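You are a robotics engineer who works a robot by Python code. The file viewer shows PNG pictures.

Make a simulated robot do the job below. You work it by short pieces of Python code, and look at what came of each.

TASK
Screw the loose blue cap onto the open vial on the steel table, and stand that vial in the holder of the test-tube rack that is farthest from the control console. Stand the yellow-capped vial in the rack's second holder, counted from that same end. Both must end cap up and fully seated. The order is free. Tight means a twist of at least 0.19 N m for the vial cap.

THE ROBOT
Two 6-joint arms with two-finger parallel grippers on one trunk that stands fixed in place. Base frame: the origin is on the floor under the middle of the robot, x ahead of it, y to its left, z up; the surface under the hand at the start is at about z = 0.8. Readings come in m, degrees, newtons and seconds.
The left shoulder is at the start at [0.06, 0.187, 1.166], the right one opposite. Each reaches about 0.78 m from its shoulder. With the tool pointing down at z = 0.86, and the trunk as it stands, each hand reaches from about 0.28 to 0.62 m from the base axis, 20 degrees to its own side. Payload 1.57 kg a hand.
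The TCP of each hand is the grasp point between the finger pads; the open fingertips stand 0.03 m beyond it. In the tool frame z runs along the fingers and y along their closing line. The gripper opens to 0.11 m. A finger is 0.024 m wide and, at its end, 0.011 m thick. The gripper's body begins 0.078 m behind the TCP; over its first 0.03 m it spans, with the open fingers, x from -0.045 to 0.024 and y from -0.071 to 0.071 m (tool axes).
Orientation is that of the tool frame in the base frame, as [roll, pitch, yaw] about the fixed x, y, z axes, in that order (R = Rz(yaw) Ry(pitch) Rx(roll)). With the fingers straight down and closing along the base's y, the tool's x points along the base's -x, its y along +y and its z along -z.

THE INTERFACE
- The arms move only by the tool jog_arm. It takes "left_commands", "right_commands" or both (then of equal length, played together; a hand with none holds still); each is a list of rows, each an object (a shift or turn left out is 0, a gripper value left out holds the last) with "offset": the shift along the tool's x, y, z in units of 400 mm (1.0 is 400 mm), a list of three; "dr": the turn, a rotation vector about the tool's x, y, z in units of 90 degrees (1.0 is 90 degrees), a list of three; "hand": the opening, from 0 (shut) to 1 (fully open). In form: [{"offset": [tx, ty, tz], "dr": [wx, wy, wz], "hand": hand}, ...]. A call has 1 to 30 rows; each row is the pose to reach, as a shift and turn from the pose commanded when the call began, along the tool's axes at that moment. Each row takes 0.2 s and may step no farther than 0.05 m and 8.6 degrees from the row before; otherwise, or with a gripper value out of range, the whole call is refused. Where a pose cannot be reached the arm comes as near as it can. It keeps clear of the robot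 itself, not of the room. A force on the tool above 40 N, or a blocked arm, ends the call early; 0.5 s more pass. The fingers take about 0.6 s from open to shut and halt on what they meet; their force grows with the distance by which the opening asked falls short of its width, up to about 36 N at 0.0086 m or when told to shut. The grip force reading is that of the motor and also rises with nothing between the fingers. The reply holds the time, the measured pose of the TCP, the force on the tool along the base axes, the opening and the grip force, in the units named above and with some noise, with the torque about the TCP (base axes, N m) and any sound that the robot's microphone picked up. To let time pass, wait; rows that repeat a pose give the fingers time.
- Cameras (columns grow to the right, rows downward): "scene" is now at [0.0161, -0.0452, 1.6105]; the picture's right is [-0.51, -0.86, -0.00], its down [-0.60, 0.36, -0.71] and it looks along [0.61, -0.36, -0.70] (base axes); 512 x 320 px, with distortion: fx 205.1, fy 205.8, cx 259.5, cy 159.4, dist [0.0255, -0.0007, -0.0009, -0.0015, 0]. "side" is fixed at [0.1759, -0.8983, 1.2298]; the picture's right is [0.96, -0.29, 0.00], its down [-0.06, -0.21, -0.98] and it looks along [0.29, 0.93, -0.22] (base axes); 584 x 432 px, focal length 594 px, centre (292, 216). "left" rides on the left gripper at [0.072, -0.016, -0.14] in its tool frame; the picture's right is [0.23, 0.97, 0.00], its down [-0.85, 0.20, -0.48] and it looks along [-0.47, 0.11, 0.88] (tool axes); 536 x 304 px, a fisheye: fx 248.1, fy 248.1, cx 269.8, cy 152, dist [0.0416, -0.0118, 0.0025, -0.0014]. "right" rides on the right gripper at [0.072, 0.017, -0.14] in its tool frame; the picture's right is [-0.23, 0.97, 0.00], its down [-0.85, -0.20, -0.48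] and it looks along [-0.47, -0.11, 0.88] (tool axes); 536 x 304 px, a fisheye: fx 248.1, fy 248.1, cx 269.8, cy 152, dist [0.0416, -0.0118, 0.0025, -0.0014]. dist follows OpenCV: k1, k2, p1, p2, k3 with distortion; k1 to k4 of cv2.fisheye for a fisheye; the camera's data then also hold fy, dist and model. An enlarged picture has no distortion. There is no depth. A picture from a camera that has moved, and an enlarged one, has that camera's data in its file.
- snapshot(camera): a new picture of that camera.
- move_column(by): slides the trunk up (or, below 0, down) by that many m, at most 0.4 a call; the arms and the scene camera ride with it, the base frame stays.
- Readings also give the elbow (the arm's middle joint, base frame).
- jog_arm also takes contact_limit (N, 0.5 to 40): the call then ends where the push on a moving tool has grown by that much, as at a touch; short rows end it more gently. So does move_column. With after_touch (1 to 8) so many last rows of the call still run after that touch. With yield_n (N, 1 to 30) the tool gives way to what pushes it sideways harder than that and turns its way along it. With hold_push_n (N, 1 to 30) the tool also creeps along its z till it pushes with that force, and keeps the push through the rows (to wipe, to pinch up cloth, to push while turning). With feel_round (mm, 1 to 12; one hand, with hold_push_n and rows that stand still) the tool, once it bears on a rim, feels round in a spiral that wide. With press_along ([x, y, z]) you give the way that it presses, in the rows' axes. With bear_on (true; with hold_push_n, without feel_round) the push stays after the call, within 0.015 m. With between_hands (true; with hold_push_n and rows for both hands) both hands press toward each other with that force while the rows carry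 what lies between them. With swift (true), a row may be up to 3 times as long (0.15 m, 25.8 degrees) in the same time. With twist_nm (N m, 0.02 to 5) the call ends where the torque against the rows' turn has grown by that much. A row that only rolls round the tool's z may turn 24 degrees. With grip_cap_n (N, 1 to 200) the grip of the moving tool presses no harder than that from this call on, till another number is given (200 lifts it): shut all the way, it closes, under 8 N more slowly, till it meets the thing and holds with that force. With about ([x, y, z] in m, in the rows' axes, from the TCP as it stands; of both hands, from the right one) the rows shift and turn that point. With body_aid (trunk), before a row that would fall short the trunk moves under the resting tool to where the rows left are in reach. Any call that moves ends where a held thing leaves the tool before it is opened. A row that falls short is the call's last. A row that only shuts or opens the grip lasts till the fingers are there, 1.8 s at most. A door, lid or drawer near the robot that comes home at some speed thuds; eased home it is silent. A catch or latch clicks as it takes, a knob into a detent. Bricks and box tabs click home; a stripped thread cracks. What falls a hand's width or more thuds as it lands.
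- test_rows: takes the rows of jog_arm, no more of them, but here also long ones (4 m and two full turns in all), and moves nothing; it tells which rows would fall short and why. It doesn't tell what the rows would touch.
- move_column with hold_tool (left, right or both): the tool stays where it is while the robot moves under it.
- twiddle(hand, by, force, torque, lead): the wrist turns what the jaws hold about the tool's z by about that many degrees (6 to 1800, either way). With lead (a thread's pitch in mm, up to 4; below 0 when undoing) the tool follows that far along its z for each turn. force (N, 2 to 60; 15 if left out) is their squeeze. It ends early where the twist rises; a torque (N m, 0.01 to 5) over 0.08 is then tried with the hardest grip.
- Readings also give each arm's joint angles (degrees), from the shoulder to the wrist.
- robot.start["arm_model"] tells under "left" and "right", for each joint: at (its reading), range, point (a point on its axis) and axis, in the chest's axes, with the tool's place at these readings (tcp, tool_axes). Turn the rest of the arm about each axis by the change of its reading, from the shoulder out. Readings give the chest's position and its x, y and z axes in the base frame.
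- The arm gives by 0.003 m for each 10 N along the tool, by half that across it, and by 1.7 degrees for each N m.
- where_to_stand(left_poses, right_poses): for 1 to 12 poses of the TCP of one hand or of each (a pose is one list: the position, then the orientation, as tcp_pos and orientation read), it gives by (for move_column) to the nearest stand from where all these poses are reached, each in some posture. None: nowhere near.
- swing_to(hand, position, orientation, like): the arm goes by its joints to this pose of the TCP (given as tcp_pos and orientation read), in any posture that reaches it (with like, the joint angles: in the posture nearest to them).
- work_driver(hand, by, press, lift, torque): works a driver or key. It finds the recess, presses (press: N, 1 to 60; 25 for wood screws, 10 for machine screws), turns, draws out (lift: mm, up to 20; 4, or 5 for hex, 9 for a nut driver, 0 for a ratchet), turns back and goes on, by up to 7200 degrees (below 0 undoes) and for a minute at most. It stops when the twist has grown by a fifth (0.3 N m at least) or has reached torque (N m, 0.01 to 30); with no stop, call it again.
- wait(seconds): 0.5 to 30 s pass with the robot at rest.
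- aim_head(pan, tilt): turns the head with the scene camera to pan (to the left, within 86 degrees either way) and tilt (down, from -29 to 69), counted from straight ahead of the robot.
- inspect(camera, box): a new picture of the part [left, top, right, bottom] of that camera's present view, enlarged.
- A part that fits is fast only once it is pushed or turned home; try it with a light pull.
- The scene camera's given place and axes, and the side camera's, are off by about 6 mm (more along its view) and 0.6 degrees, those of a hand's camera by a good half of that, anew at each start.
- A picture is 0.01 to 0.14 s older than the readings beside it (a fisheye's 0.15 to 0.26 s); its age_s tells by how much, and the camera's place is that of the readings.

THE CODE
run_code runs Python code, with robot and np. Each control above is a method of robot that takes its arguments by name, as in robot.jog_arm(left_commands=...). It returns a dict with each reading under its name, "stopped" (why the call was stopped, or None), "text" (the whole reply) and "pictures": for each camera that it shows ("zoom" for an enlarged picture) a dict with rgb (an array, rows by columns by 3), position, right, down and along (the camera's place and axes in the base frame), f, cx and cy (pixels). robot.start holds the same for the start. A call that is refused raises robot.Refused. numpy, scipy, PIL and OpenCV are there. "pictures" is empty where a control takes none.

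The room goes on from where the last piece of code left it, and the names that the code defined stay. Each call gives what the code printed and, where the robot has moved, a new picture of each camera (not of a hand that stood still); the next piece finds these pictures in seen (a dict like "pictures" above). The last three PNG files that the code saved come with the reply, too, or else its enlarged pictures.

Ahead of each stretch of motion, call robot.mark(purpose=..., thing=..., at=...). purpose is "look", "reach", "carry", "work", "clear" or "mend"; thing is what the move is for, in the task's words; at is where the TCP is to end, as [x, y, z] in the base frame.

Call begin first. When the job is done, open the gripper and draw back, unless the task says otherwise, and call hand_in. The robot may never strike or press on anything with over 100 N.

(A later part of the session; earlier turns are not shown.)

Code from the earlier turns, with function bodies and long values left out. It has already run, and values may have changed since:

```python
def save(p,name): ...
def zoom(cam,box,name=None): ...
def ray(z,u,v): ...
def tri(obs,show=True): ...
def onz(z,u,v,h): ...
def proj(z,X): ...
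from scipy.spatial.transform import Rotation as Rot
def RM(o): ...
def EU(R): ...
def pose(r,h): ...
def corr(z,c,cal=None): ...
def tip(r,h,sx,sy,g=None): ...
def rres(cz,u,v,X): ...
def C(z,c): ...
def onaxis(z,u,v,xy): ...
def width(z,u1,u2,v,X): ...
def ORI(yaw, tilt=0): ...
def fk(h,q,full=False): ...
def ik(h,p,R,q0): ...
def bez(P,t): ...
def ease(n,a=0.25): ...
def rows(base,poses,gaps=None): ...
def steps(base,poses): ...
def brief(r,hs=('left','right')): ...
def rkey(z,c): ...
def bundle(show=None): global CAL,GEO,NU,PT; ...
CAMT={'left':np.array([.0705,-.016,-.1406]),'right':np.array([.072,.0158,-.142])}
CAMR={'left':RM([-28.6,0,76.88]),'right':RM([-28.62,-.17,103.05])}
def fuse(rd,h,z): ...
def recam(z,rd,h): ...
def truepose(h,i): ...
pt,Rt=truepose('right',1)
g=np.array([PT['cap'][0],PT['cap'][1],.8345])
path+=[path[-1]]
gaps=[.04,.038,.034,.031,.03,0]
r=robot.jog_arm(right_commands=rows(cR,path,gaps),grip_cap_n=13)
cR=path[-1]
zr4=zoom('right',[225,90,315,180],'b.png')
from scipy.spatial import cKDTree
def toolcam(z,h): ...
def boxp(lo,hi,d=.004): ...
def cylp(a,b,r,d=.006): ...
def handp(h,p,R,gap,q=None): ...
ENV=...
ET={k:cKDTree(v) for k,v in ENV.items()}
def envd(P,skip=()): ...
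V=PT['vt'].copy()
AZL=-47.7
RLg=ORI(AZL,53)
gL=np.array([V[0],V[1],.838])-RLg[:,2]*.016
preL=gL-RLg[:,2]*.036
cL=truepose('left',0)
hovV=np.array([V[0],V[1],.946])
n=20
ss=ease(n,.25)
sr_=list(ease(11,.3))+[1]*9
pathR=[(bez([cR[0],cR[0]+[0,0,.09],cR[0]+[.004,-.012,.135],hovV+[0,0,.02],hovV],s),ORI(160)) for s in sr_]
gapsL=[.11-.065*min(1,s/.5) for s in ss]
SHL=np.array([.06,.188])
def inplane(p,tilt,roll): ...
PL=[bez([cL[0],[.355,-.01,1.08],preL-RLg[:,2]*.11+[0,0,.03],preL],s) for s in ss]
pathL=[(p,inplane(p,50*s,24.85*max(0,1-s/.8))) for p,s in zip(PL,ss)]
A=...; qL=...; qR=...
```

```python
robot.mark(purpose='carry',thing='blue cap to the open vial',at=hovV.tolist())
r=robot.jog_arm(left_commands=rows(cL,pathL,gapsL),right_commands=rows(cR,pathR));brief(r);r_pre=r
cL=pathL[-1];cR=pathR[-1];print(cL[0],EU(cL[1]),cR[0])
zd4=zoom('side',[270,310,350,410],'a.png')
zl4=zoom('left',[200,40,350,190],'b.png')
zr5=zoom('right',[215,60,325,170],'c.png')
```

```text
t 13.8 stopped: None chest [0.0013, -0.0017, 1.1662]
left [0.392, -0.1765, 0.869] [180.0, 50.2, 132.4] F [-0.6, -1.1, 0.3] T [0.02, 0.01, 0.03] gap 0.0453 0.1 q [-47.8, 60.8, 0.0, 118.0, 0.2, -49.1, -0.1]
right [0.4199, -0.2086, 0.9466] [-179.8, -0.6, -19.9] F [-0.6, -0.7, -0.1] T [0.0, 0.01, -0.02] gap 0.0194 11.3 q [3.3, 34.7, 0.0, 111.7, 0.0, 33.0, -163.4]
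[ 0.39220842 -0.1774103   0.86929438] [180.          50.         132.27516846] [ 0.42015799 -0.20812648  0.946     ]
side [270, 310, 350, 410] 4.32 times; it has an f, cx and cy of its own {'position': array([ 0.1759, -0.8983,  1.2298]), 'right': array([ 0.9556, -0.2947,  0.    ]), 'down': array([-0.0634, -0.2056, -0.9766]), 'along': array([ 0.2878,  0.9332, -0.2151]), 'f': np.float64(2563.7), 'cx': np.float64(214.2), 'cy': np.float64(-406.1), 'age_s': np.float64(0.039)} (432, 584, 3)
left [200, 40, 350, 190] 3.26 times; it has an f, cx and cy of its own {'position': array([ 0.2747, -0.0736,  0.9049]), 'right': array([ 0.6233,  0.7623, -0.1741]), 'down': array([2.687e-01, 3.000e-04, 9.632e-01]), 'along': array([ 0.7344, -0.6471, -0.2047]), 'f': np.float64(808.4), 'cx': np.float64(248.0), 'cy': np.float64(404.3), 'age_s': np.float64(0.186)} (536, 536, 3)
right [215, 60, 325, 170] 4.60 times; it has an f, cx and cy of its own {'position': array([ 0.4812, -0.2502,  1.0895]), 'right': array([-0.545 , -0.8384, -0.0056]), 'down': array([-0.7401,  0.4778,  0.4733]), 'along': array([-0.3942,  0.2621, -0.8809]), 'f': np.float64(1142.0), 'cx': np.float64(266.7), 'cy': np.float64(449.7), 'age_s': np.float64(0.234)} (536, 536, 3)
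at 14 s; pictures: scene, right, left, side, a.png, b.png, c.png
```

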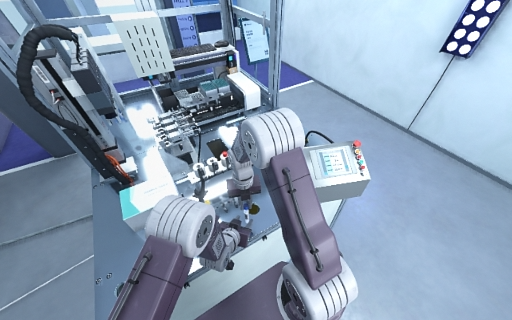

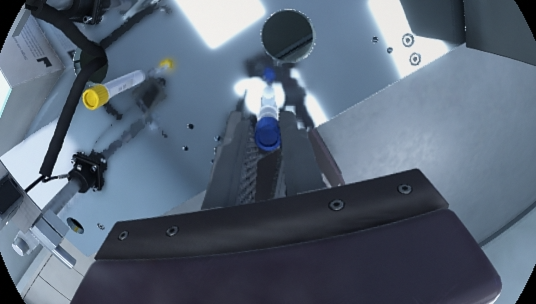

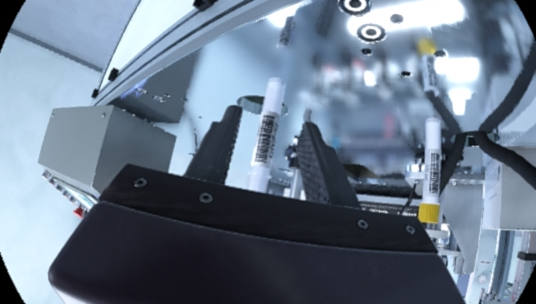

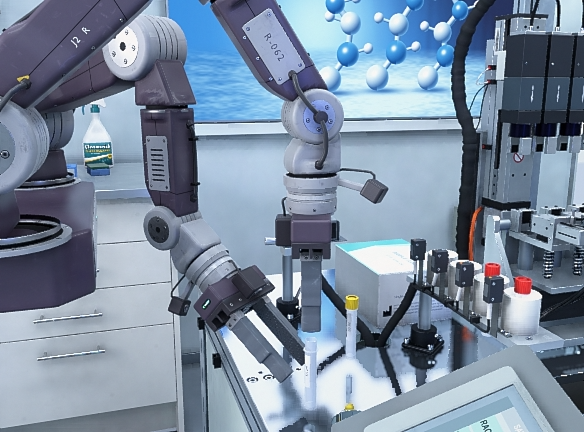

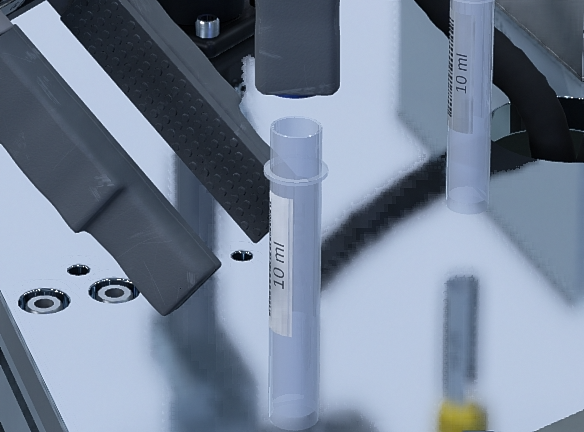

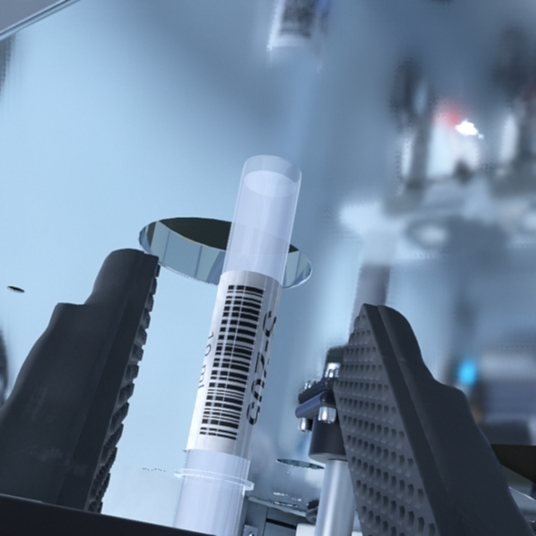

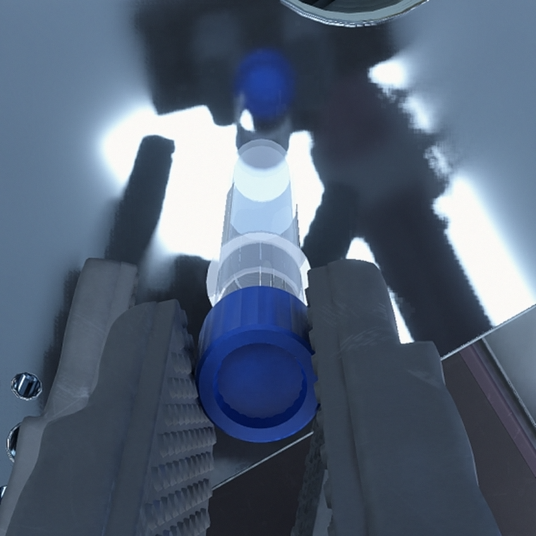

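```python
L1=fuse(r_pre,'left',zl4);R2=fuse(r_pre,'right',zr5)
zr6=zoom('right',[70,55,160,120],'a.png')
zl5=zoom('left',[330,0,420,85],'b.png')
zl6=zoom('left',[400,110,460,230],'c.png')
for z in (zl4,zl5,zl6): recam(z,L1,'left')
for z in (zr5,zr6): recam(z,R2,'right')
cz=C(zl4,'left');p,R=pose(L1,'left');print(p,EU(R))
for u,v in[(272,170),(214,479),(250,277)]:
    X=onaxis(cz,u,v,V);print(X,R.T@(X-p))
print([(sx,sy,np.round(proj(cz,p+R@np.array([sx*.0117,sy*(.0453/2+.0007),.03])),0).tolist()) for sy in(1,-1) for sx in (1,-1)])
cz=C(zr5,'right');print(onz(cz,262,166,.8),onz(cz,259,279,.884))
```

```text
right [70, 55, 160, 120] 3.60 times; it has an f, cx and cy of its own {'position': array([ 0.4812, -0.2502,  1.0895]), 'right': array([-0.545 , -0.8384, -0.0056]), 'down': array([-0.7401,  0.4778,  0.4733]), 'along': array([-0.3942,  0.2621, -0.8809]), 'f': np.float64(892.8), 'cx': np.float64(957.6), 'cy': np.float64(561.8), 'age_s': np.float64(0.234)} (536, 536, 3)
left [330, 0, 420, 85] 4.05 times; it has an f, cx and cy of its own {'position': array([ 0.2747, -0.0736,  0.9049]), 'right': array([ 0.6233,  0.7623, -0.1741]), 'down': array([2.687e-01, 3.000e-04, 9.632e-01]), 'along': array([ 0.7344, -0.6471, -0.2047]), 'f': np.float64(1004.5), 'cx': np.float64(-253.7), 'cy': np.float64(808.1), 'age_s': np.float64(0.186)} (536, 536, 3)
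left [400, 110, 460, 230] 3.56 times; it has an f, cx and cy of its own {'position': array([ 0.2747, -0.0736,  0.9049]), 'right': array([ 0.6233,  0.7623, -0.1741]), 'down': array([2.687e-01, 3.000e-04, 9.632e-01]), 'along': array([ 0.7344, -0.6471, -0.2047]), 'f': np.float64(882.4), 'cx': np.float64(-413.7), 'cy': np.float64(184.1), 'age_s': np.float64(0.186)} (536, 536, 3)
[ 0.39081495 -0.17627689  0.868999  ] [179.99260885  50.17460306 132.31306247]
[ 0.41989356 -0.20841334  0.79959678] [ 0.02554419 -0.0001407   0.07773326]
[ 0.42007532 -0.2082164   0.88365675] [-0.03899894  0.00013323  0.0238792 ]
[ 0.41962775 -0.20869943  0.83037079] [ 0.00188886 -0.00052731  0.05804905]
[(1, 1, [363.0, 303.0]), (-1, 1, [334.0, 392.0]), (1, -1, [160.0, 257.0]), (-1, -1, [142.0, 350.0])]
[ 0.42107931 -0.21011622  0.8       ] [ 0.42098305 -0.2098862   0.884     ]
at 14 s; pictures: a.png, b.png, c.png
```

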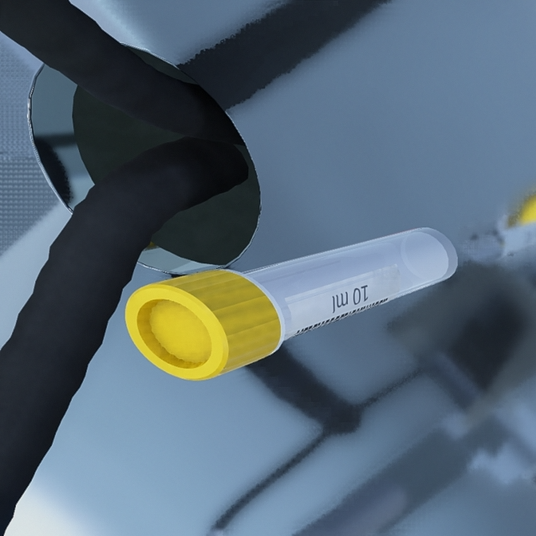

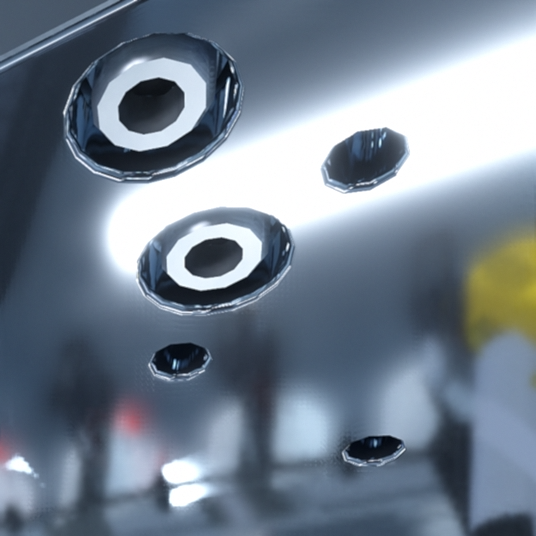

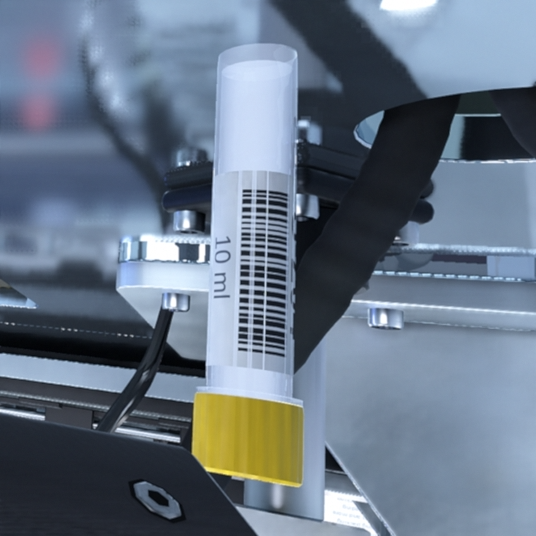

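```python
ss=ease(6,.3)
pathL=[(cL[0]+(gL-cL[0])*s,inplane(cL[0]+(gL-cL[0])*s,50+3*s,0)) for s in ss]
pathL+=[pathL[-1]];gapsL=[.045,.042,.038,.034,.03,.026,0]
robot.mark(purpose='reach',thing='open vial',at=gL.tolist())
r=robot.jog_arm(left_commands=rows(cL,pathL,gapsL),grip_cap_n=35);brief(r);r_g=r;cL=pathL[-1]
zd5=zoom('side',[285,318,335,368],'a.png')
zs5=zoom('scene',[226,200,266,230],'b.png')
zr7=zoom('right',[235,80,305,160],'c.png')
```

```text
t 15.8 stopped: None chest [0.0013, -0.0017, 1.1662]
left [0.41, -0.1976, 0.8484] [-179.9, 53.0, 132.5] F [0.4, 0.4, 0.4] T [0.01, 0.01, -0.01] gap 0.0149 36.1 q [-47.9, 67.6, 0.0, 108.8, 0.3, -49.4, 0.0]
right [0.4199, -0.2086, 0.9465] [-179.8, -0.6, -19.9] F [-0.3, 0.0, 0.8] T [-0.01, 0.01, 0.02] gap 0.0194 11.2 q [3.3, 34.7, 0.0, 111.7, -0.1, 33.0, -163.4]
side [285, 318, 335, 368] 8.64 times; it has an f, cx and cy of its own {'position': array([ 0.1759, -0.8983,  1.2298]), 'right': array([ 0.9556, -0.2947,  0.    ]), 'down': array([-0.0634, -0.2056, -0.9766]), 'along': array([ 0.2878,  0.9332, -0.2151]), 'f': np.float64(5127.5), 'cx': np.float64(136.5), 'cy': np.float64(-881.3), 'age_s': np.float64(0.04)} (432, 584, 3)
scene [226, 200, 266, 230] 10.73 times; it has an f, cx and cy of its own {'position': array([ 0.0162, -0.0453,  1.6105]), 'right': array([-5.068e-01, -8.621e-01, -2.000e-04]), 'down': array([-0.605 ,  0.3558, -0.7123]), 'along': array([ 0.6142, -0.3609, -0.7018]), 'f': np.float64(2200.2), 'cx': np.float64(400.1), 'cy': np.float64(-433.3), 'age_s': np.float64(0.043)} (320, 512, 3)
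right [235, 80, 305, 160] 6.51 times; it has an f, cx and cy of its own {'position': array([ 0.4812, -0.2502,  1.0895]), 'right': array([-0.545 , -0.8384, -0.0055]), 'down': array([-0.7401,  0.4779,  0.4732]), 'along': array([-0.3942,  0.262 , -0.881 ]), 'f': np.float64(1615.5), 'cx': np.float64(266.6), 'cy': np.float64(483.5), 'age_s': np.float64(0.235)} (536, 536, 3)
at 16 s; pictures: scene, left, side, a.png, b.png, c.png
```

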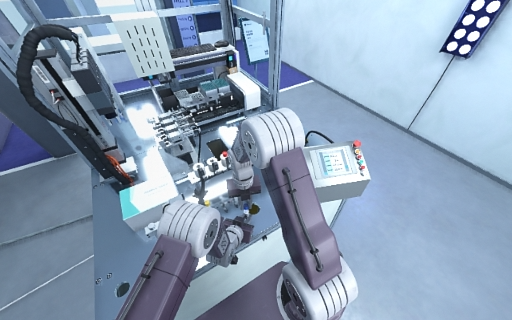

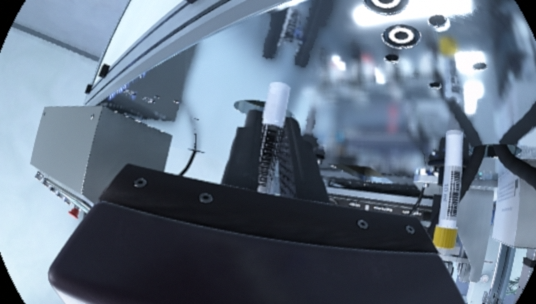

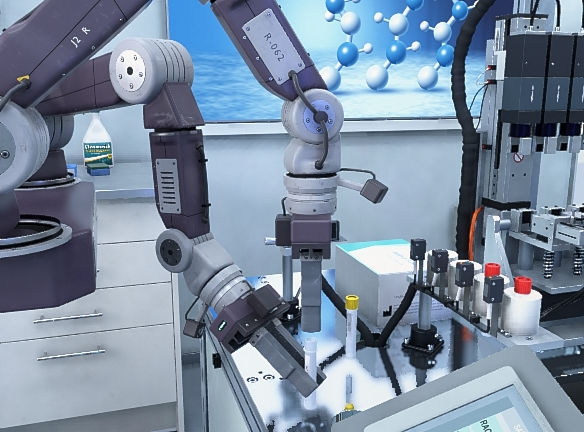

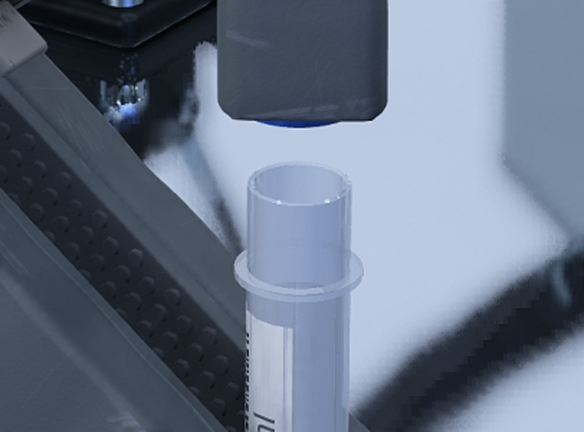

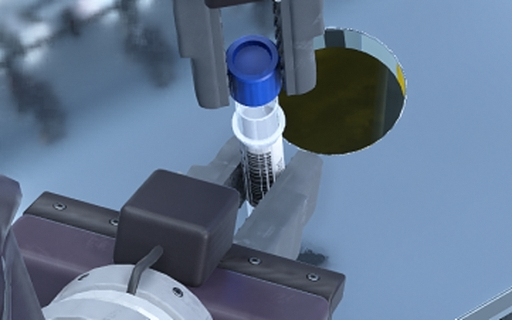

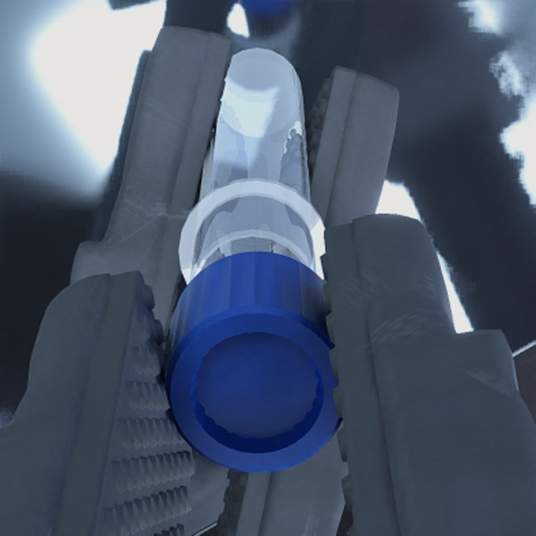

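```python
recam(zr7,R2,'right')
a=C(zd5,'side');b=C(zs5,'scene');c=C(zr7,'right')
print('side: vial top',onaxis(a,300,183,V),'flange',onaxis(a,299,271,V),'cap',onaxis(a,301,101,V))
print('scene: cap',onaxis(b,252,57,V),'flange',onaxis(b,258.5,122,V))
print('right: cap',onaxis(c,256.5,390,V),'flange',onaxis(c,253,246,V))
ct=tri([(b,252,57),(c,256.5,390)]);fl=tri([(b,258.5,122),(c,253,246)])
print(ct-fl)
for i in range(3):
    z=robot.snapshot(camera='right')['pictures']['right'];print(EU(np.array([z['right'],z['down'],z['along']]).T@CAMR['right'].T))
```

```text
side: vial top [ 0.41992986 -0.20804582  0.89842742] flange [ 0.41990662 -0.20803762  0.88390719] cap [ 0.41996112 -0.20805687  0.91185225]
scene: cap [ 0.41991228 -0.20870601  0.92759325] flange [ 0.41996174 -0.20858974  0.8833578 ]
right: cap [ 0.41936387 -0.20930619  0.92700204] flange [ 0.41979494 -0.20865344  0.88082809]
[ 0.4197 -0.2091  0.9275] [array([0.2, 0.4, 0. ]), array([-0.2, -0.4, -0. ])]
[ 0.4204 -0.2089  0.8825] [array([0.1, 0.1, 0. ]), array([-0.1, -0.1, -0. ])]
[-0.00060419 -0.00018838  0.04498781]
[-179.94307259   -0.3993572   -19.97522794]
[-179.94307259   -0.3993572   -19.97522794]
[-179.94307259   -0.3993572   -19.97522794]
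at 16 s; pictures: none, as the robot has not moved
```

```python
dz=[.002,.006,.010,.013,.016,.018,.0195,.021,.022,.023,.024,.025,.026,.027]
pathR=[(cR[0]+[0,.0001,-d],cR[1]) for d in dz]
robot.mark(purpose='carry',thing='blue cap onto the open vial',at=[V[0],V[1],.922])
r=robot.jog_arm(right_commands=rows(cR,pathR),contact_limit=3);print(r['text']);r_set=r
zd6=zoom('side',[285,325,335,375],'a.png')
zs6=zoom('scene',[226,200,266,230],'b.png')
zr8=zoom('right',[235,80,305,160],'c.png')
```

```text
time: 18.8
left_tcp_pos: [0.4098, -0.1978, 0.8482]
left_orientation: [179.9, 53.1, 132.2]
left_ft_force: [-0.6, -0.4, -0.5]
left_wrist_torque: [0.0, -0.08, -0.04]
left_finger_gap: 0.0149
left_gripper_force: 35.9
left_joint angles: [-48.0, 67.6, 0.0, 108.8, 0.4, -49.5, -0.1]
left_elbow: [0.2443, -0.0166, 1.2407]
right_tcp_pos: [0.421, -0.2101, 0.924]
right_orientation: [-179.8, -0.5, -19.9]
right_ft_force: [0.8, 0.4, 0.1]
right_wrist_torque: [0.03, 0.06, 0.05]
right_finger_gap: 0.0194
right_gripper_force: 11.2
right_joint angles: [3.4, 38.4, 0.0, 111.9, 0.1, 29.2, -163.6]
right_elbow: [0.2628, -0.1989, 1.3712]
right joints allow a turn about the tool's z of: [330.0, -10.0]
trunk travel left (down, up): [-0.694, 0.296]
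chest position: [0.0014, -0.0018, 1.1662]
chest axes: [[1.0, 0.0, -0.0014], [0.0, 1.0, 0.0012], [0.0014, -0.0012, 1.0]]
head pan, tilt: [-30.4, 44.5]
stopped in row 12 (right hand): the force on the tool changed by as much as was asked; the commanded pose now lies on the row's line, as far along as the tool got
side [285, 325, 335, 375] 8.64 times; it has an f, cx and cy of its own {'position': array([ 0.1759, -0.8983,  1.2298]), 'right': array([ 0.9556, -0.2947,  0.    ]), 'down': array([-0.0634, -0.2056, -0.9766]), 'along': array([ 0.2878,  0.9332, -0.2151]), 'f': np.float64(5127.5), 'cx': np.float64(136.5), 'cy': np.float64(-941.8), 'age_s': np.float64(0.042)} (432, 584, 3)
scene [226, 200, 266, 230] 10.73 times; it has an f, cx and cy of its own {'position': array([ 0.0164, -0.0454,  1.6105]), 'right': array([-5.068e-01, -8.621e-01, -3.000e-04]), 'down': array([-0.605 ,  0.3559, -0.7123]), 'along': array([ 0.6141, -0.3608, -0.7019]), 'f': np.float64(2200.2), 'cx': np.float64(400.1), 'cy': np.float64(-433.3), 'age_s': np.float64(0.045)} (320, 512, 3)
right [235, 80, 305, 160] 6.51 times; it has an f, cx and cy of its own {'position': array([ 0.4819, -0.2507,  1.0654]), 'right': array([-0.5459, -0.8379, -0.0045]), 'down': array([-0.7391,  0.479 ,  0.4736]), 'along': array([-0.3946,  0.2619, -0.8807]), 'f': np.float64(1615.5), 'cx': np.float64(266.6), 'cy': np.float64(483.5), 'age_s': np.float64(0.237)} (536, 536, 3)
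at 19 s; pictures: scene, right, side, a.png, b.png, c.png
```

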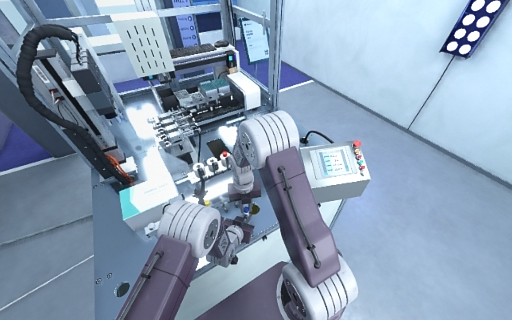

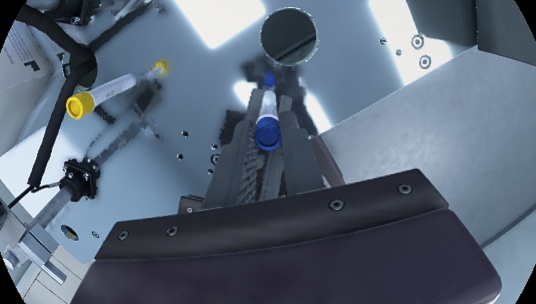

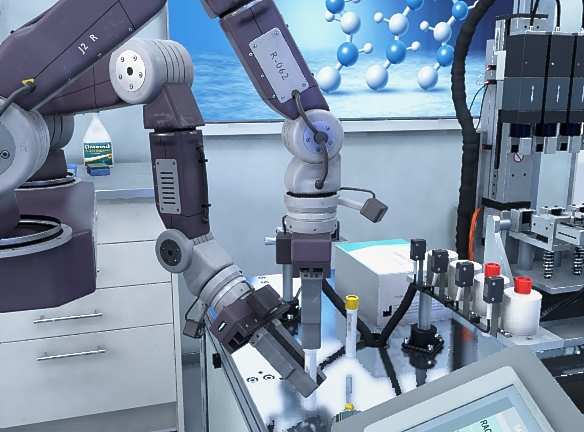

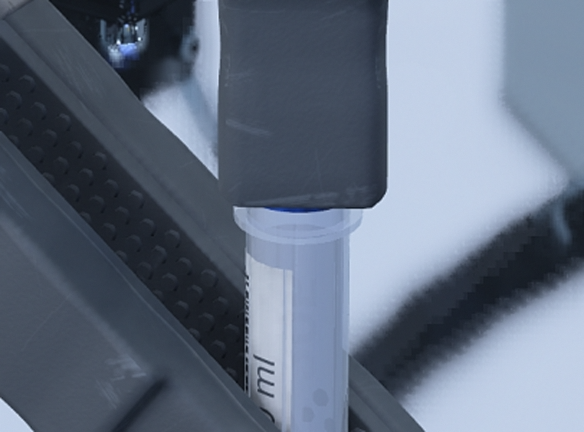

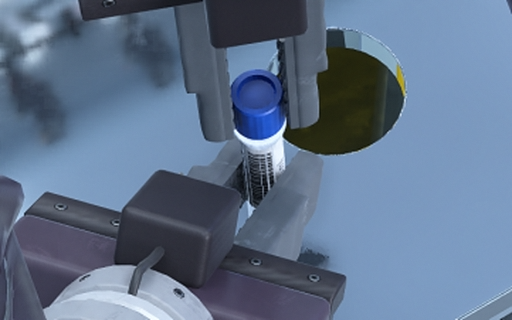

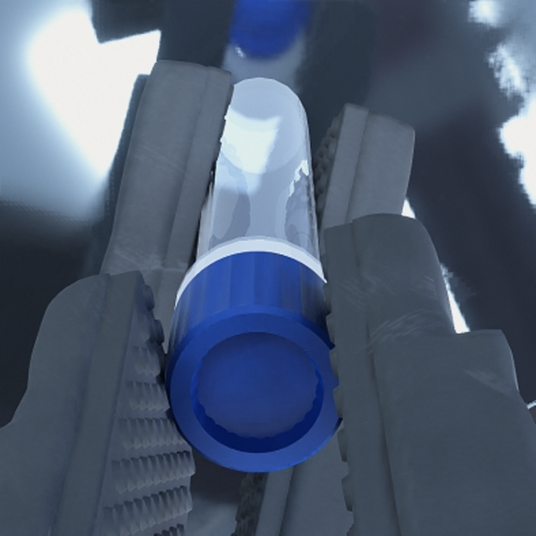

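```python
ang=np.cumsum([5,10]+[14]*14+[12,10,10]+[8]*10);print(ang[-1],len(ang))
rw=[{'dr':[0,0,float(a/90)]} for a in ang]
t=robot.test_rows(right_commands=rw)['text'];print(t)
if t.startswith('every'):
    robot.mark(purpose='work',thing='screw the blue cap onto the vial',at=[V[0],V[1],.92])
    r=robot.jog_arm(right_commands=rw,hold_push_n=3,twist_nm=.12);print(r['text']);r_s1=r
    zd7=zoom('side',[285,325,335,385],'a.png')
    zs7=zoom('scene',[226,200,266,230],'b.png')
    zr9=zoom('right',[235,80,305,160],'c.png')
```

```text
323 29
every row is in reach
time: 25.0
left_tcp_pos: [0.4097, -0.198, 0.8482]
left_orientation: [179.9, 52.9, 132.1]
left_ft_force: [-1.5, -2.0, 0.7]
left_wrist_torque: [0.12, -0.05, -0.06]
left_finger_gap: 0.0149
left_gripper_force: 36.0
left_joint angles: [-48.0, 67.6, 0.0, 108.7, 0.4, -49.3, -0.2]
left_elbow: [0.2443, -0.0166, 1.2407]
right_tcp_pos: [0.4196, -0.2097, 0.9213]
right_orientation: [-179.8, -0.2, 16.8]
right_ft_force: [1.1, 2.8, 3.0]
right_wrist_torque: [0.07, 0.03, 0.02]
right_finger_gap: 0.0194
right_gripper_force: 11.2
right_joint angles: [3.6, 39.0, 0.0, 111.5, 0.7, 29.2, 159.0]
right_elbow: [0.267, -0.2006, 1.3668]
right joints allow a turn about the tool's z of: [10.0, -330.0]
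trunk travel left (down, up): [-0.694, 0.296]
chest position: [0.0011, -0.0017, 1.1662]
chest axes: [[1.0, 0.0, -0.0011], [0.0, 1.0, 0.001], [0.0011, -0.001, 1.0]]
head pan, tilt: [-30.4, 44.5]
side [285, 325, 335, 385] 7.20 times; it has an f, cx and cy of its own {'position': array([ 0.1759, -0.8983,  1.2298]), 'right': array([ 0.9556, -0.2947,  0.    ]), 'down': array([-0.0634, -0.2056, -0.9766]), 'along': array([ 0.2878,  0.9332, -0.2151]), 'f': np.float64(4272.9), 'cx': np.float64(162.4), 'cy': np.float64(-784.8), 'age_s': np.float64(0.045)} (432, 584, 3)
scene [226, 200, 266, 230] 10.73 times; it has an f, cx and cy of its own {'position': array([ 0.0159, -0.0452,  1.6105]), 'right': array([-5.068e-01, -8.621e-01, -3.000e-04]), 'down': array([-0.6048,  0.3558, -0.7125]), 'along': array([ 0.6143, -0.3609, -0.7017]), 'f': np.float64(2200.2), 'cx': np.float64(400.1), 'cy': np.float64(-433.3), 'age_s': np.float64(0.048)} (320, 512, 3)
right [235, 80, 305, 160] 6.51 times; it has an f, cx and cy of its own {'position': array([ 0.4934, -0.2067,  1.0615]), 'right': array([ 0.0622, -0.9981, -0.0046]), 'down': array([-0.8781, -0.0568,  0.4752]), 'along': array([-0.4745, -0.0255, -0.8798]), 'f': np.float64(1615.5), 'cx': np.float64(266.6), 'cy': np.float64(483.5), 'age_s': np.float64(0.207)} (536, 536, 3)
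at 25 s; pictures: scene, right, side, a.png, b.png, c.png
```

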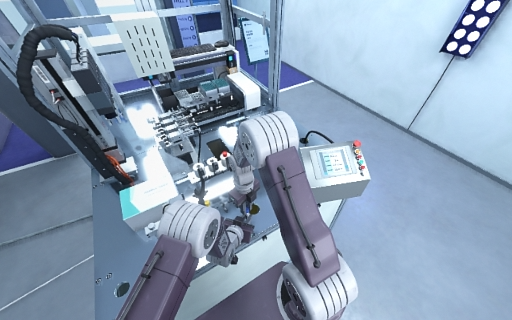

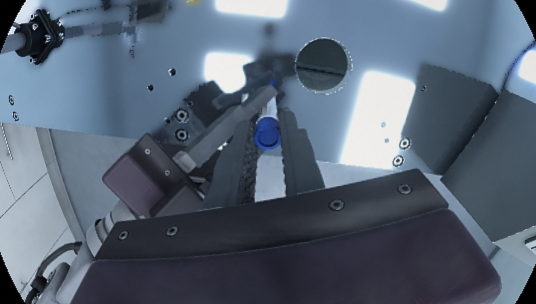

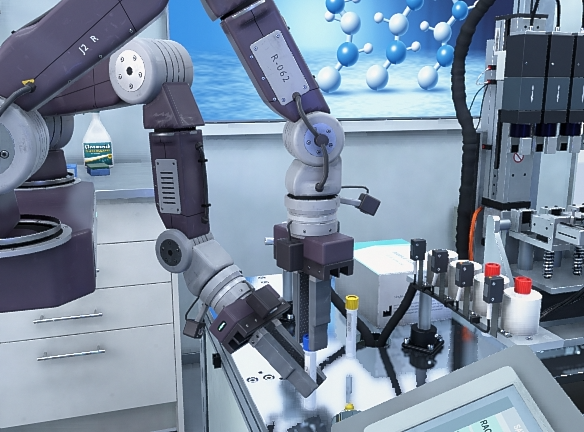

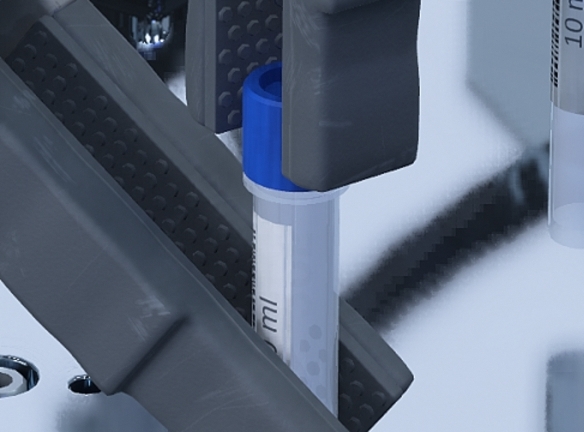

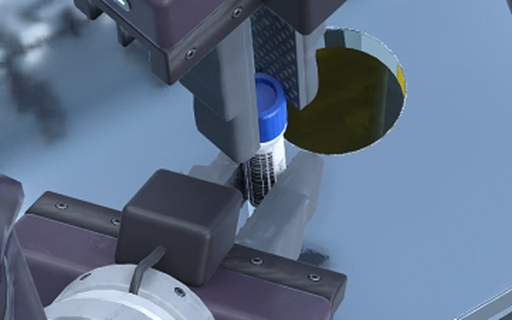

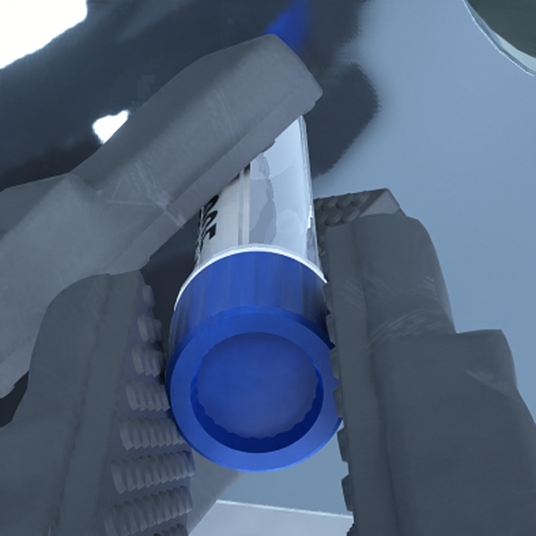

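```python
A=cKDTree(handp('left',gL,RLg,.016,np.array(r['left_joint angles'])))
def tgrasp(top,az,tilt=30,fwd=.003,depth=.009):
    R=ORI(az,tilt);tipc=np.array(top)+fwd*np.array([np.cos(np.radians(az)),np.sin(np.radians(az)),0])-[0,0,depth]
    return tipc-R[:,2]*.03,R
top=np.array([V[0],V[1],.901])
for az in (0,20,35,50,65,80):
    g=tgrasp(top,az);q,e=ik('right',*g,[5,35,0,130,-60,20,30])
    print(az,np.round(q),int(1000*A.query(handp('right',*g,.028,q))[0].min()),envd(handp('right',*g,.028,q),('vial',)))
for az in (10,20,35,50):
    g=tgrasp(PT['yel'],az);q,e=ik('right',*g,[-10,35,0,110,-20,20,10])
    print('yel',az,np.round(q),envd(handp('right',*g,.04,q),('vial','yellow')))
```

```text
0 [  5.  35.  -0. 144.  -5. -30.   0.] 1 {}
20 [ 16.  36.  -0. 140. -40. -27.   5.] 3 {}
35 [ 21.  37.  -0. 134. -70. -26.  16.] 9 {}
50 [ 24.  40.   0. 127. -99. -29.  28.] 10 {}
65 [  25.   43.   -0.  117. -121.  -35.   36.] 12 {}
80 [  24.   46.   -0.  108. -135.  -44.   38.] 15 {}
yel 10 [-12.  44.  -0. 115.   9.  -8.  -6.] {'reader': 0, 'rod': 47}
yel 20 [ -9.  44.   0. 114. -38.  -9.  28.] {'reader': 3, 'rackplate': 49}
yel 35 [ -3.  45.   0. 110. -84. -15.  55.] {'reader': 15, 'rackplate': 43}
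yel 50 [   1.   48.   -0.  104.   71.   24. -115.] {'reader': 33, 'sens': 44, 'rackplate': 40}
at 25 s; pictures: none, as the robot has not moved
```

```python
Rm=pose(r_s1,'right')[1]
off=(Rm.T@np.array([.0003,.0007,.001])/.4).tolist()
ang=np.cumsum([8,16]+[23]*9+[18,9]);print(ang[-1])
rw=[{'hand':.029/.11}]+[{'offset':off,'dr':[0,0,float(-a/90)]} for a in ang]
robot.mark(purpose='work',thing='screw the blue cap onto the vial',at=[V[0],V[1],.921])
r=robot.jog_arm(right_commands=rw);brief(r);r_b=r
zd8=zoom('side',[285,325,335,385],'a.png')
zs8=zoom('scene',[226,200,266,230],'b.png')
zr10=zoom('right',[225,80,315,170],'c.png')
```

```text
258
t 28.9 stopped: None chest [0.0012, -0.0017, 1.1662]
left [0.4097, -0.1975, 0.8484] [-179.9, 52.9, 132.4] F [0.6, -0.3, -0.7] T [0.0, -0.01, 0.01] gap 0.0149 36.0 q [-47.9, 67.6, 0.0, 108.9, 0.3, -49.4, 0.0]
right [0.4188, -0.2088, 0.9219] [-179.5, 0.0, -84.9] F [-1.1, -1.2, -0.2] T [0.01, 0.01, 0.02] gap 0.0291 0.1 q [3.4, 38.5, 0.0, 112.3, 0.1, 28.5, -98.6]
side [285, 325, 335, 385] 7.20 times; it has an f, cx and cy of its own {'position': array([ 0.1759, -0.8983,  1.2298]), 'right': array([ 0.9556, -0.2947,  0.    ]), 'down': array([-0.0634, -0.2056, -0.9766]), 'along': array([ 0.2878,  0.9332, -0.2151]), 'f': np.float64(4272.9), 'cx': np.float64(162.4), 'cy': np.float64(-784.8), 'age_s': np.float64(0.08)} (432, 584, 3)
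scene [226, 200, 266, 230] 10.73 times; it has an f, cx and cy of its own {'position': array([ 0.0161, -0.0452,  1.6105]), 'right': array([-5.068e-01, -8.621e-01, -3.000e-04]), 'down': array([-0.6049,  0.3558, -0.7124]), 'along': array([ 0.6142, -0.3609, -0.7018]), 'f': np.float64(2200.2), 'cx': np.float64(400.1), 'cy': np.float64(-433.3), 'age_s': np.float64(0.05)} (320, 512, 3)
right [225, 80, 315, 170] 5.75 times; it has an f, cx and cy of its own {'position': array([ 0.4075, -0.2823,  1.0624]), 'right': array([-0.99  ,  0.141 , -0.0098]), 'down': array([0.1189, 0.8687, 0.4809]), 'along': array([ 0.0763,  0.4749, -0.8768]), 'f': np.float64(1426.3), 'cx': np.float64(266.7), 'cy': np.float64(429.8), 'age_s': np.float64(0.209)} (536, 536, 3)
at 29 s; pictures: scene, right, side, a.png, b.png, c.png
```

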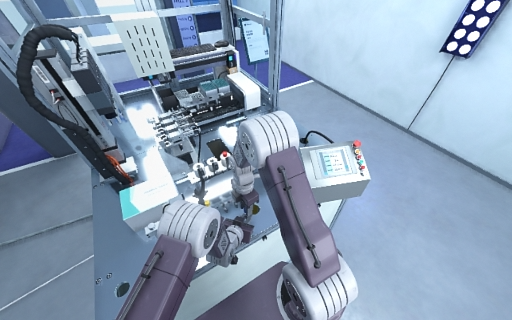

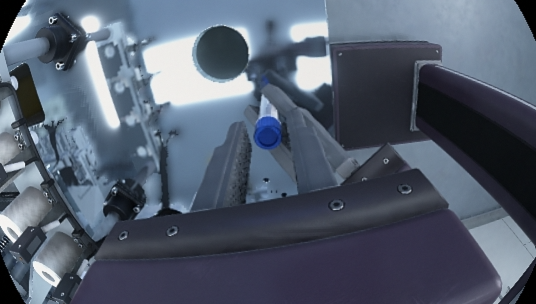

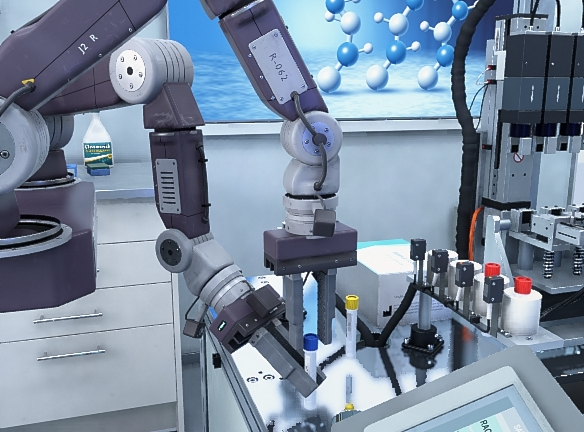

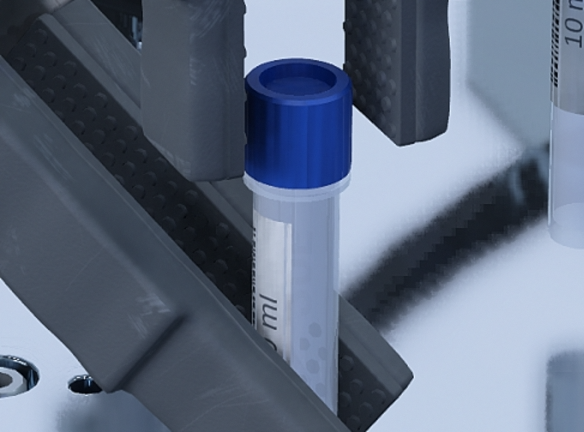

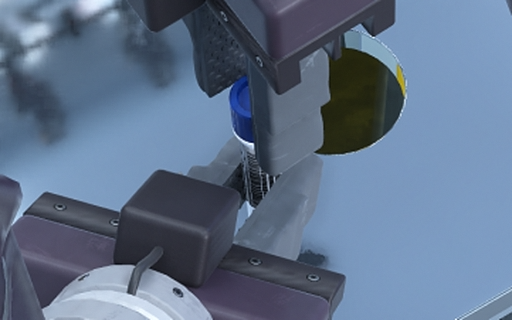

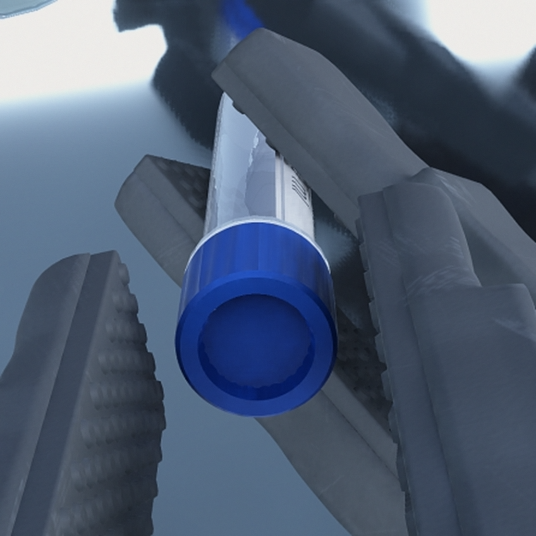

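```python
ang=np.cumsum([3]+[5]*26)
rw=[{'hand':0}]+[{'offset':[0,0,float(a/360*.003/.4)],'dr':[0,0,float(a/90)]} for a in ang]
robot.mark(purpose='work',thing='screw the blue cap onto the vial',at=[V[0],V[1],.921])
r=robot.jog_arm(right_commands=rw,twist_nm=.11,grip_cap_n=13);brief(r);r_s2=r;print(r['text'][-300:])
zd9=zoom('side',[285,325,335,385],'a.png')
zr11=zoom('right',[225,80,315,170],'c.png')
```

```text
t 34.9 stopped: stopped in row 24 (right hand): the torque grew by the amount asked; the commanded pose is now the measured one chest [0.0013, -0.0019, 1.1662]
left [0.4098, -0.1976, 0.8484] [-179.9, 52.9, 132.7] F [-0.1, 0.5, 0.2] T [0.0, 0.01, 0.1] gap 0.0149 36.1 q [-48.0, 67.6, 0.0, 108.9, 0.5, -49.5, 0.1]
right [0.4202, -0.209, 0.9196] [180.0, 0.3, 167.8] F [0.6, -1.5, 0.7] T [0.01, 0.01, -0.11] gap 0.0196 11.3 q [3.2, 38.9, 0.0, 111.8, -0.3, 28.9, 9.4]
ravel left (down, up): [-0.694, 0.296]
chest position: [0.0013, -0.0019, 1.1662]
chest axes: [[1.0, 0.0, -0.0013], [0.0, 1.0, 0.0012], [0.0013, -0.0012, 1.0]]
head pan, tilt: [-30.5, 44.5]
stopped in row 24 (right hand): the torque grew by the amount asked; the commanded pose is now the measured one
side [285, 325, 335, 385] 7.20 times; it has an f, cx and cy of its own {'position': array([ 0.1759, -0.8983,  1.2298]), 'right': array([ 0.9556, -0.2947,  0.    ]), 'down': array([-0.0634, -0.2056, -0.9766]), 'along': array([ 0.2878,  0.9332, -0.2151]), 'f': np.float64(4272.9), 'cx': np.float64(162.4), 'cy': np.float64(-784.8), 'age_s': np.float64(0.044)} (432, 584, 3)
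right [225, 80, 315, 170] 5.75 times; it has an f, cx and cy of its own {'position': array([ 0.354 , -0.1776,  1.0618]), 'right': array([4.297e-01, 9.030e-01, 4.000e-04]), 'down': array([ 0.791 , -0.3766,  0.4821]), 'along': array([ 0.4355, -0.2068, -0.8761]), 'f': np.float64(1426.3), 'cx': np.float64(266.7), 'cy': np.float64(429.8), 'age_s': np.float64(0.206)} (536, 536, 3)
at 35 s; pictures: scene, right, side, a.png, c.png
```

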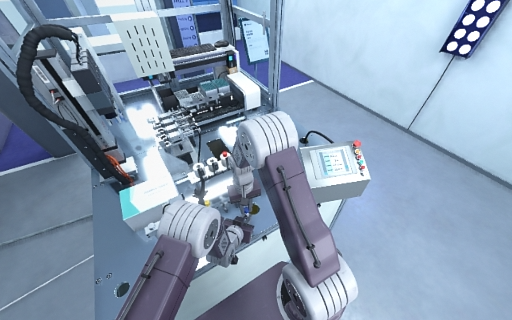

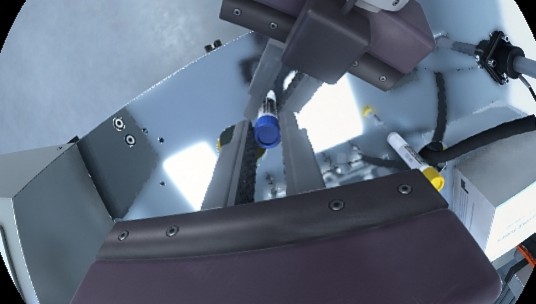

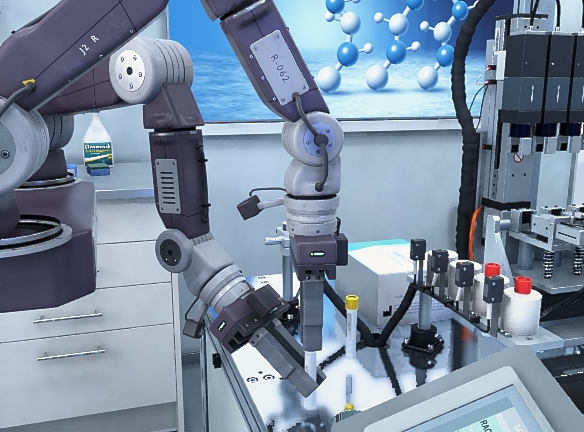

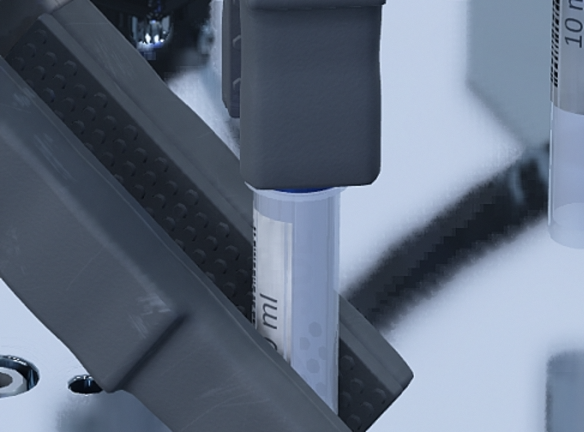

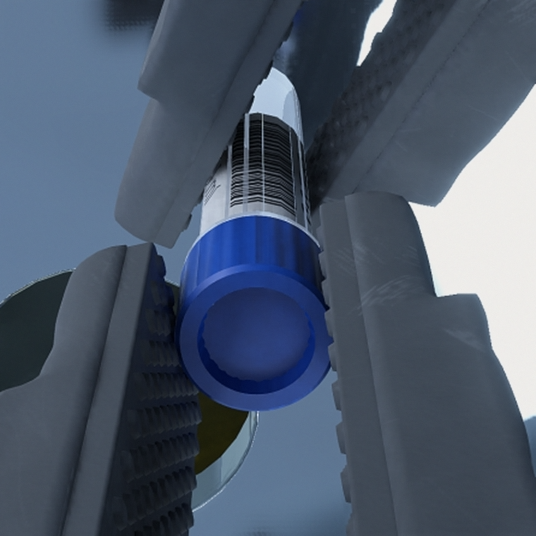

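```python
ang=np.arange(1,9)*.5
rw=[{'hand':0}]+[{'dr':[0,0,float(a/90)]} for a in ang]
robot.mark(purpose='work',thing='tighten the blue cap',at=[V[0],V[1],.92])
r=robot.jog_arm(right_commands=rw,twist_nm=.35,grip_cap_n=35);brief(r);r_s3=r;print(r['text'][-200:])
zd10=zoom('side',[285,325,335,385],'a.png')
zr12=zoom('right',[225,80,315,170],'c.png')
```

```text
t 36.8 stopped: None chest [0.0013, -0.0017, 1.1662]
left [0.4098, -0.1975, 0.8485] [-179.7, 53.0, 132.3] F [0.1, 0.9, 0.2] T [-0.03, 0.02, -0.13] gap 0.0149 36.2 q [-47.7, 67.6, 0.0, 108.9, -0.3, -49.5, 0.2]
right [0.4201, -0.2089, 0.9197] [-179.8, 0.3, 164.5] F [-0.6, -1.9, 0.8] T [-0.01, 0.0, 0.16] gap 0.0191 34.9 q [3.1, 39.0, 0.0, 111.7, -0.6, 29.0, 13.0]
0.0]
trunk travel left (down, up): [-0.694, 0.296]
chest position: [0.0013, -0.0017, 1.1662]
chest axes: [[1.0, 0.0, -0.0013], [0.0, 1.0, 0.0011], [0.0013, -0.0011, 1.0]]
head pan, tilt: [-30.4, 44.5]
side [285, 325, 335, 385] 7.20 times; it has an f, cx and cy of its own {'position': array([ 0.1759, -0.8983,  1.2298]), 'right': array([ 0.9556, -0.2947,  0.    ]), 'down': array([-0.0634, -0.2056, -0.9766]), 'along': array([ 0.2878,  0.9332, -0.2151]), 'f': np.float64(4272.9), 'cx': np.float64(162.4), 'cy': np.float64(-784.8), 'age_s': np.float64(0.068)} (432, 584, 3)
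right [225, 80, 315, 170] 5.75 times; it has an f, cx and cy of its own {'position': array([ 0.3561, -0.1732,  1.0611]), 'right': array([ 0.4794,  0.8776, -0.0011]), 'down': array([ 0.769 , -0.4194,  0.4825]), 'along': array([ 0.423 , -0.2321, -0.876 ]), 'f': np.float64(1426.3), 'cx': np.float64(266.7), 'cy': np.float64(429.8), 'age_s': np.float64(0.23)} (536, 536, 3)
at 37 s; pictures: scene, right, side, a.png, c.png
```

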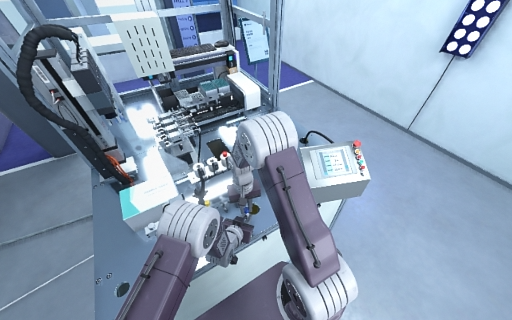

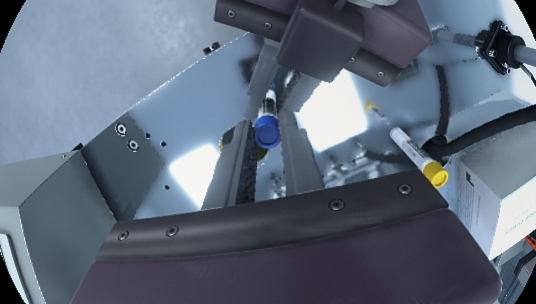

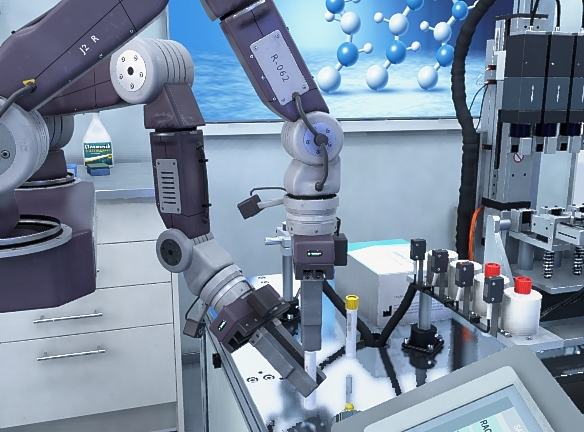

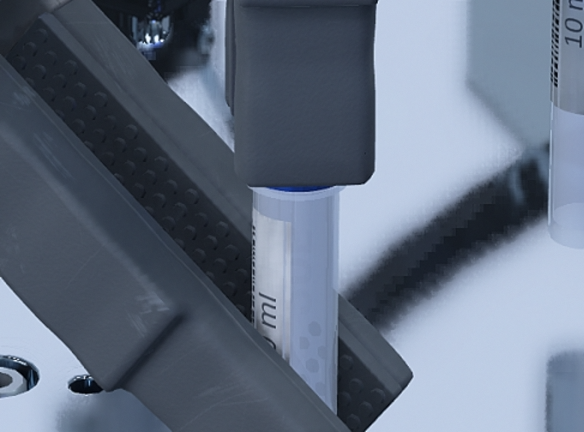

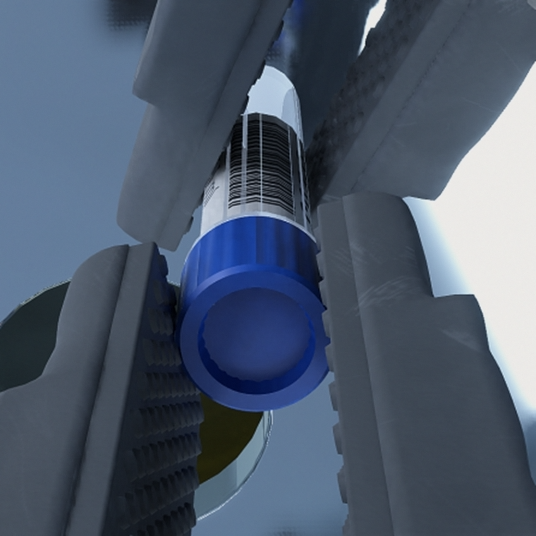

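```python
ang=np.arange(1,17)*.6
rw=[{'dr':[0,0,float(a/90)]} for a in ang]
r=robot.jog_arm(right_commands=rw,twist_nm=.11);brief(r);r_s4=r;print(r['text'][-200:])
zd11=zoom('side',[285,325,335,385],'a.png')
zr13=zoom('right',[225,80,315,170],'c.png')
```

```text
t 42.6 stopped: stopped in row 16 (right hand): the torque grew by the amount asked; the commanded pose is now the measured one chest [0.0014, -0.0017, 1.1662]
left [0.4101, -0.1977, 0.8484] [-179.7, 52.7, 132.1] F [0.5, 0.8, 0.3] T [0.0, 0.02, -0.12] gap 0.0149 35.9 q [-47.5, 67.5, 0.0, 108.7, -1.0, -49.0, 0.3]
right [0.4205, -0.2092, 0.9195] [-179.9, 0.2, 155.9] F [-1.1, -0.9, 0.5] T [-0.08, 0.02, 0.16] gap 0.0191 35.2 q [3.2, 39.1, 0.0, 111.5, -0.4, 29.1, 21.3]
0.0, -0.0014], [0.0, 1.0, 0.0011], [0.0014, -0.0011, 1.0]]
head pan, tilt: [-30.4, 44.5]
stopped in row 16 (right hand): the torque grew by the amount asked; the commanded pose is now the measured one
side [285, 325, 335, 385] 7.20 times; it has an f, cx and cy of its own {'position': array([ 0.1759, -0.8983,  1.2298]), 'right': array([ 0.9556, -0.2947,  0.    ]), 'down': array([-0.0634, -0.2056, -0.9766]), 'along': array([ 0.2878,  0.9332, -0.2151]), 'f': np.float64(4272.9), 'cx': np.float64(162.4), 'cy': np.float64(-784.8), 'age_s': np.float64(0.085)} (432, 584, 3)
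right [225, 80, 315, 170] 5.75 times; it has an f, cx and cy of its own {'position': array([ 0.3624, -0.1661,  1.0609]), 'right': array([ 6.056e-01,  7.958e-01, -3.000e-04]), 'down': array([ 0.697 , -0.5303,  0.4826]), 'along': array([ 0.3839, -0.2925, -0.8758]), 'f': np.float64(1426.3), 'cx': np.float64(266.7), 'cy': np.float64(429.8), 'age_s': np.float64(0.214)} (536, 536, 3)
at 43 s; pictures: scene, right, side, a.png, c.png
```

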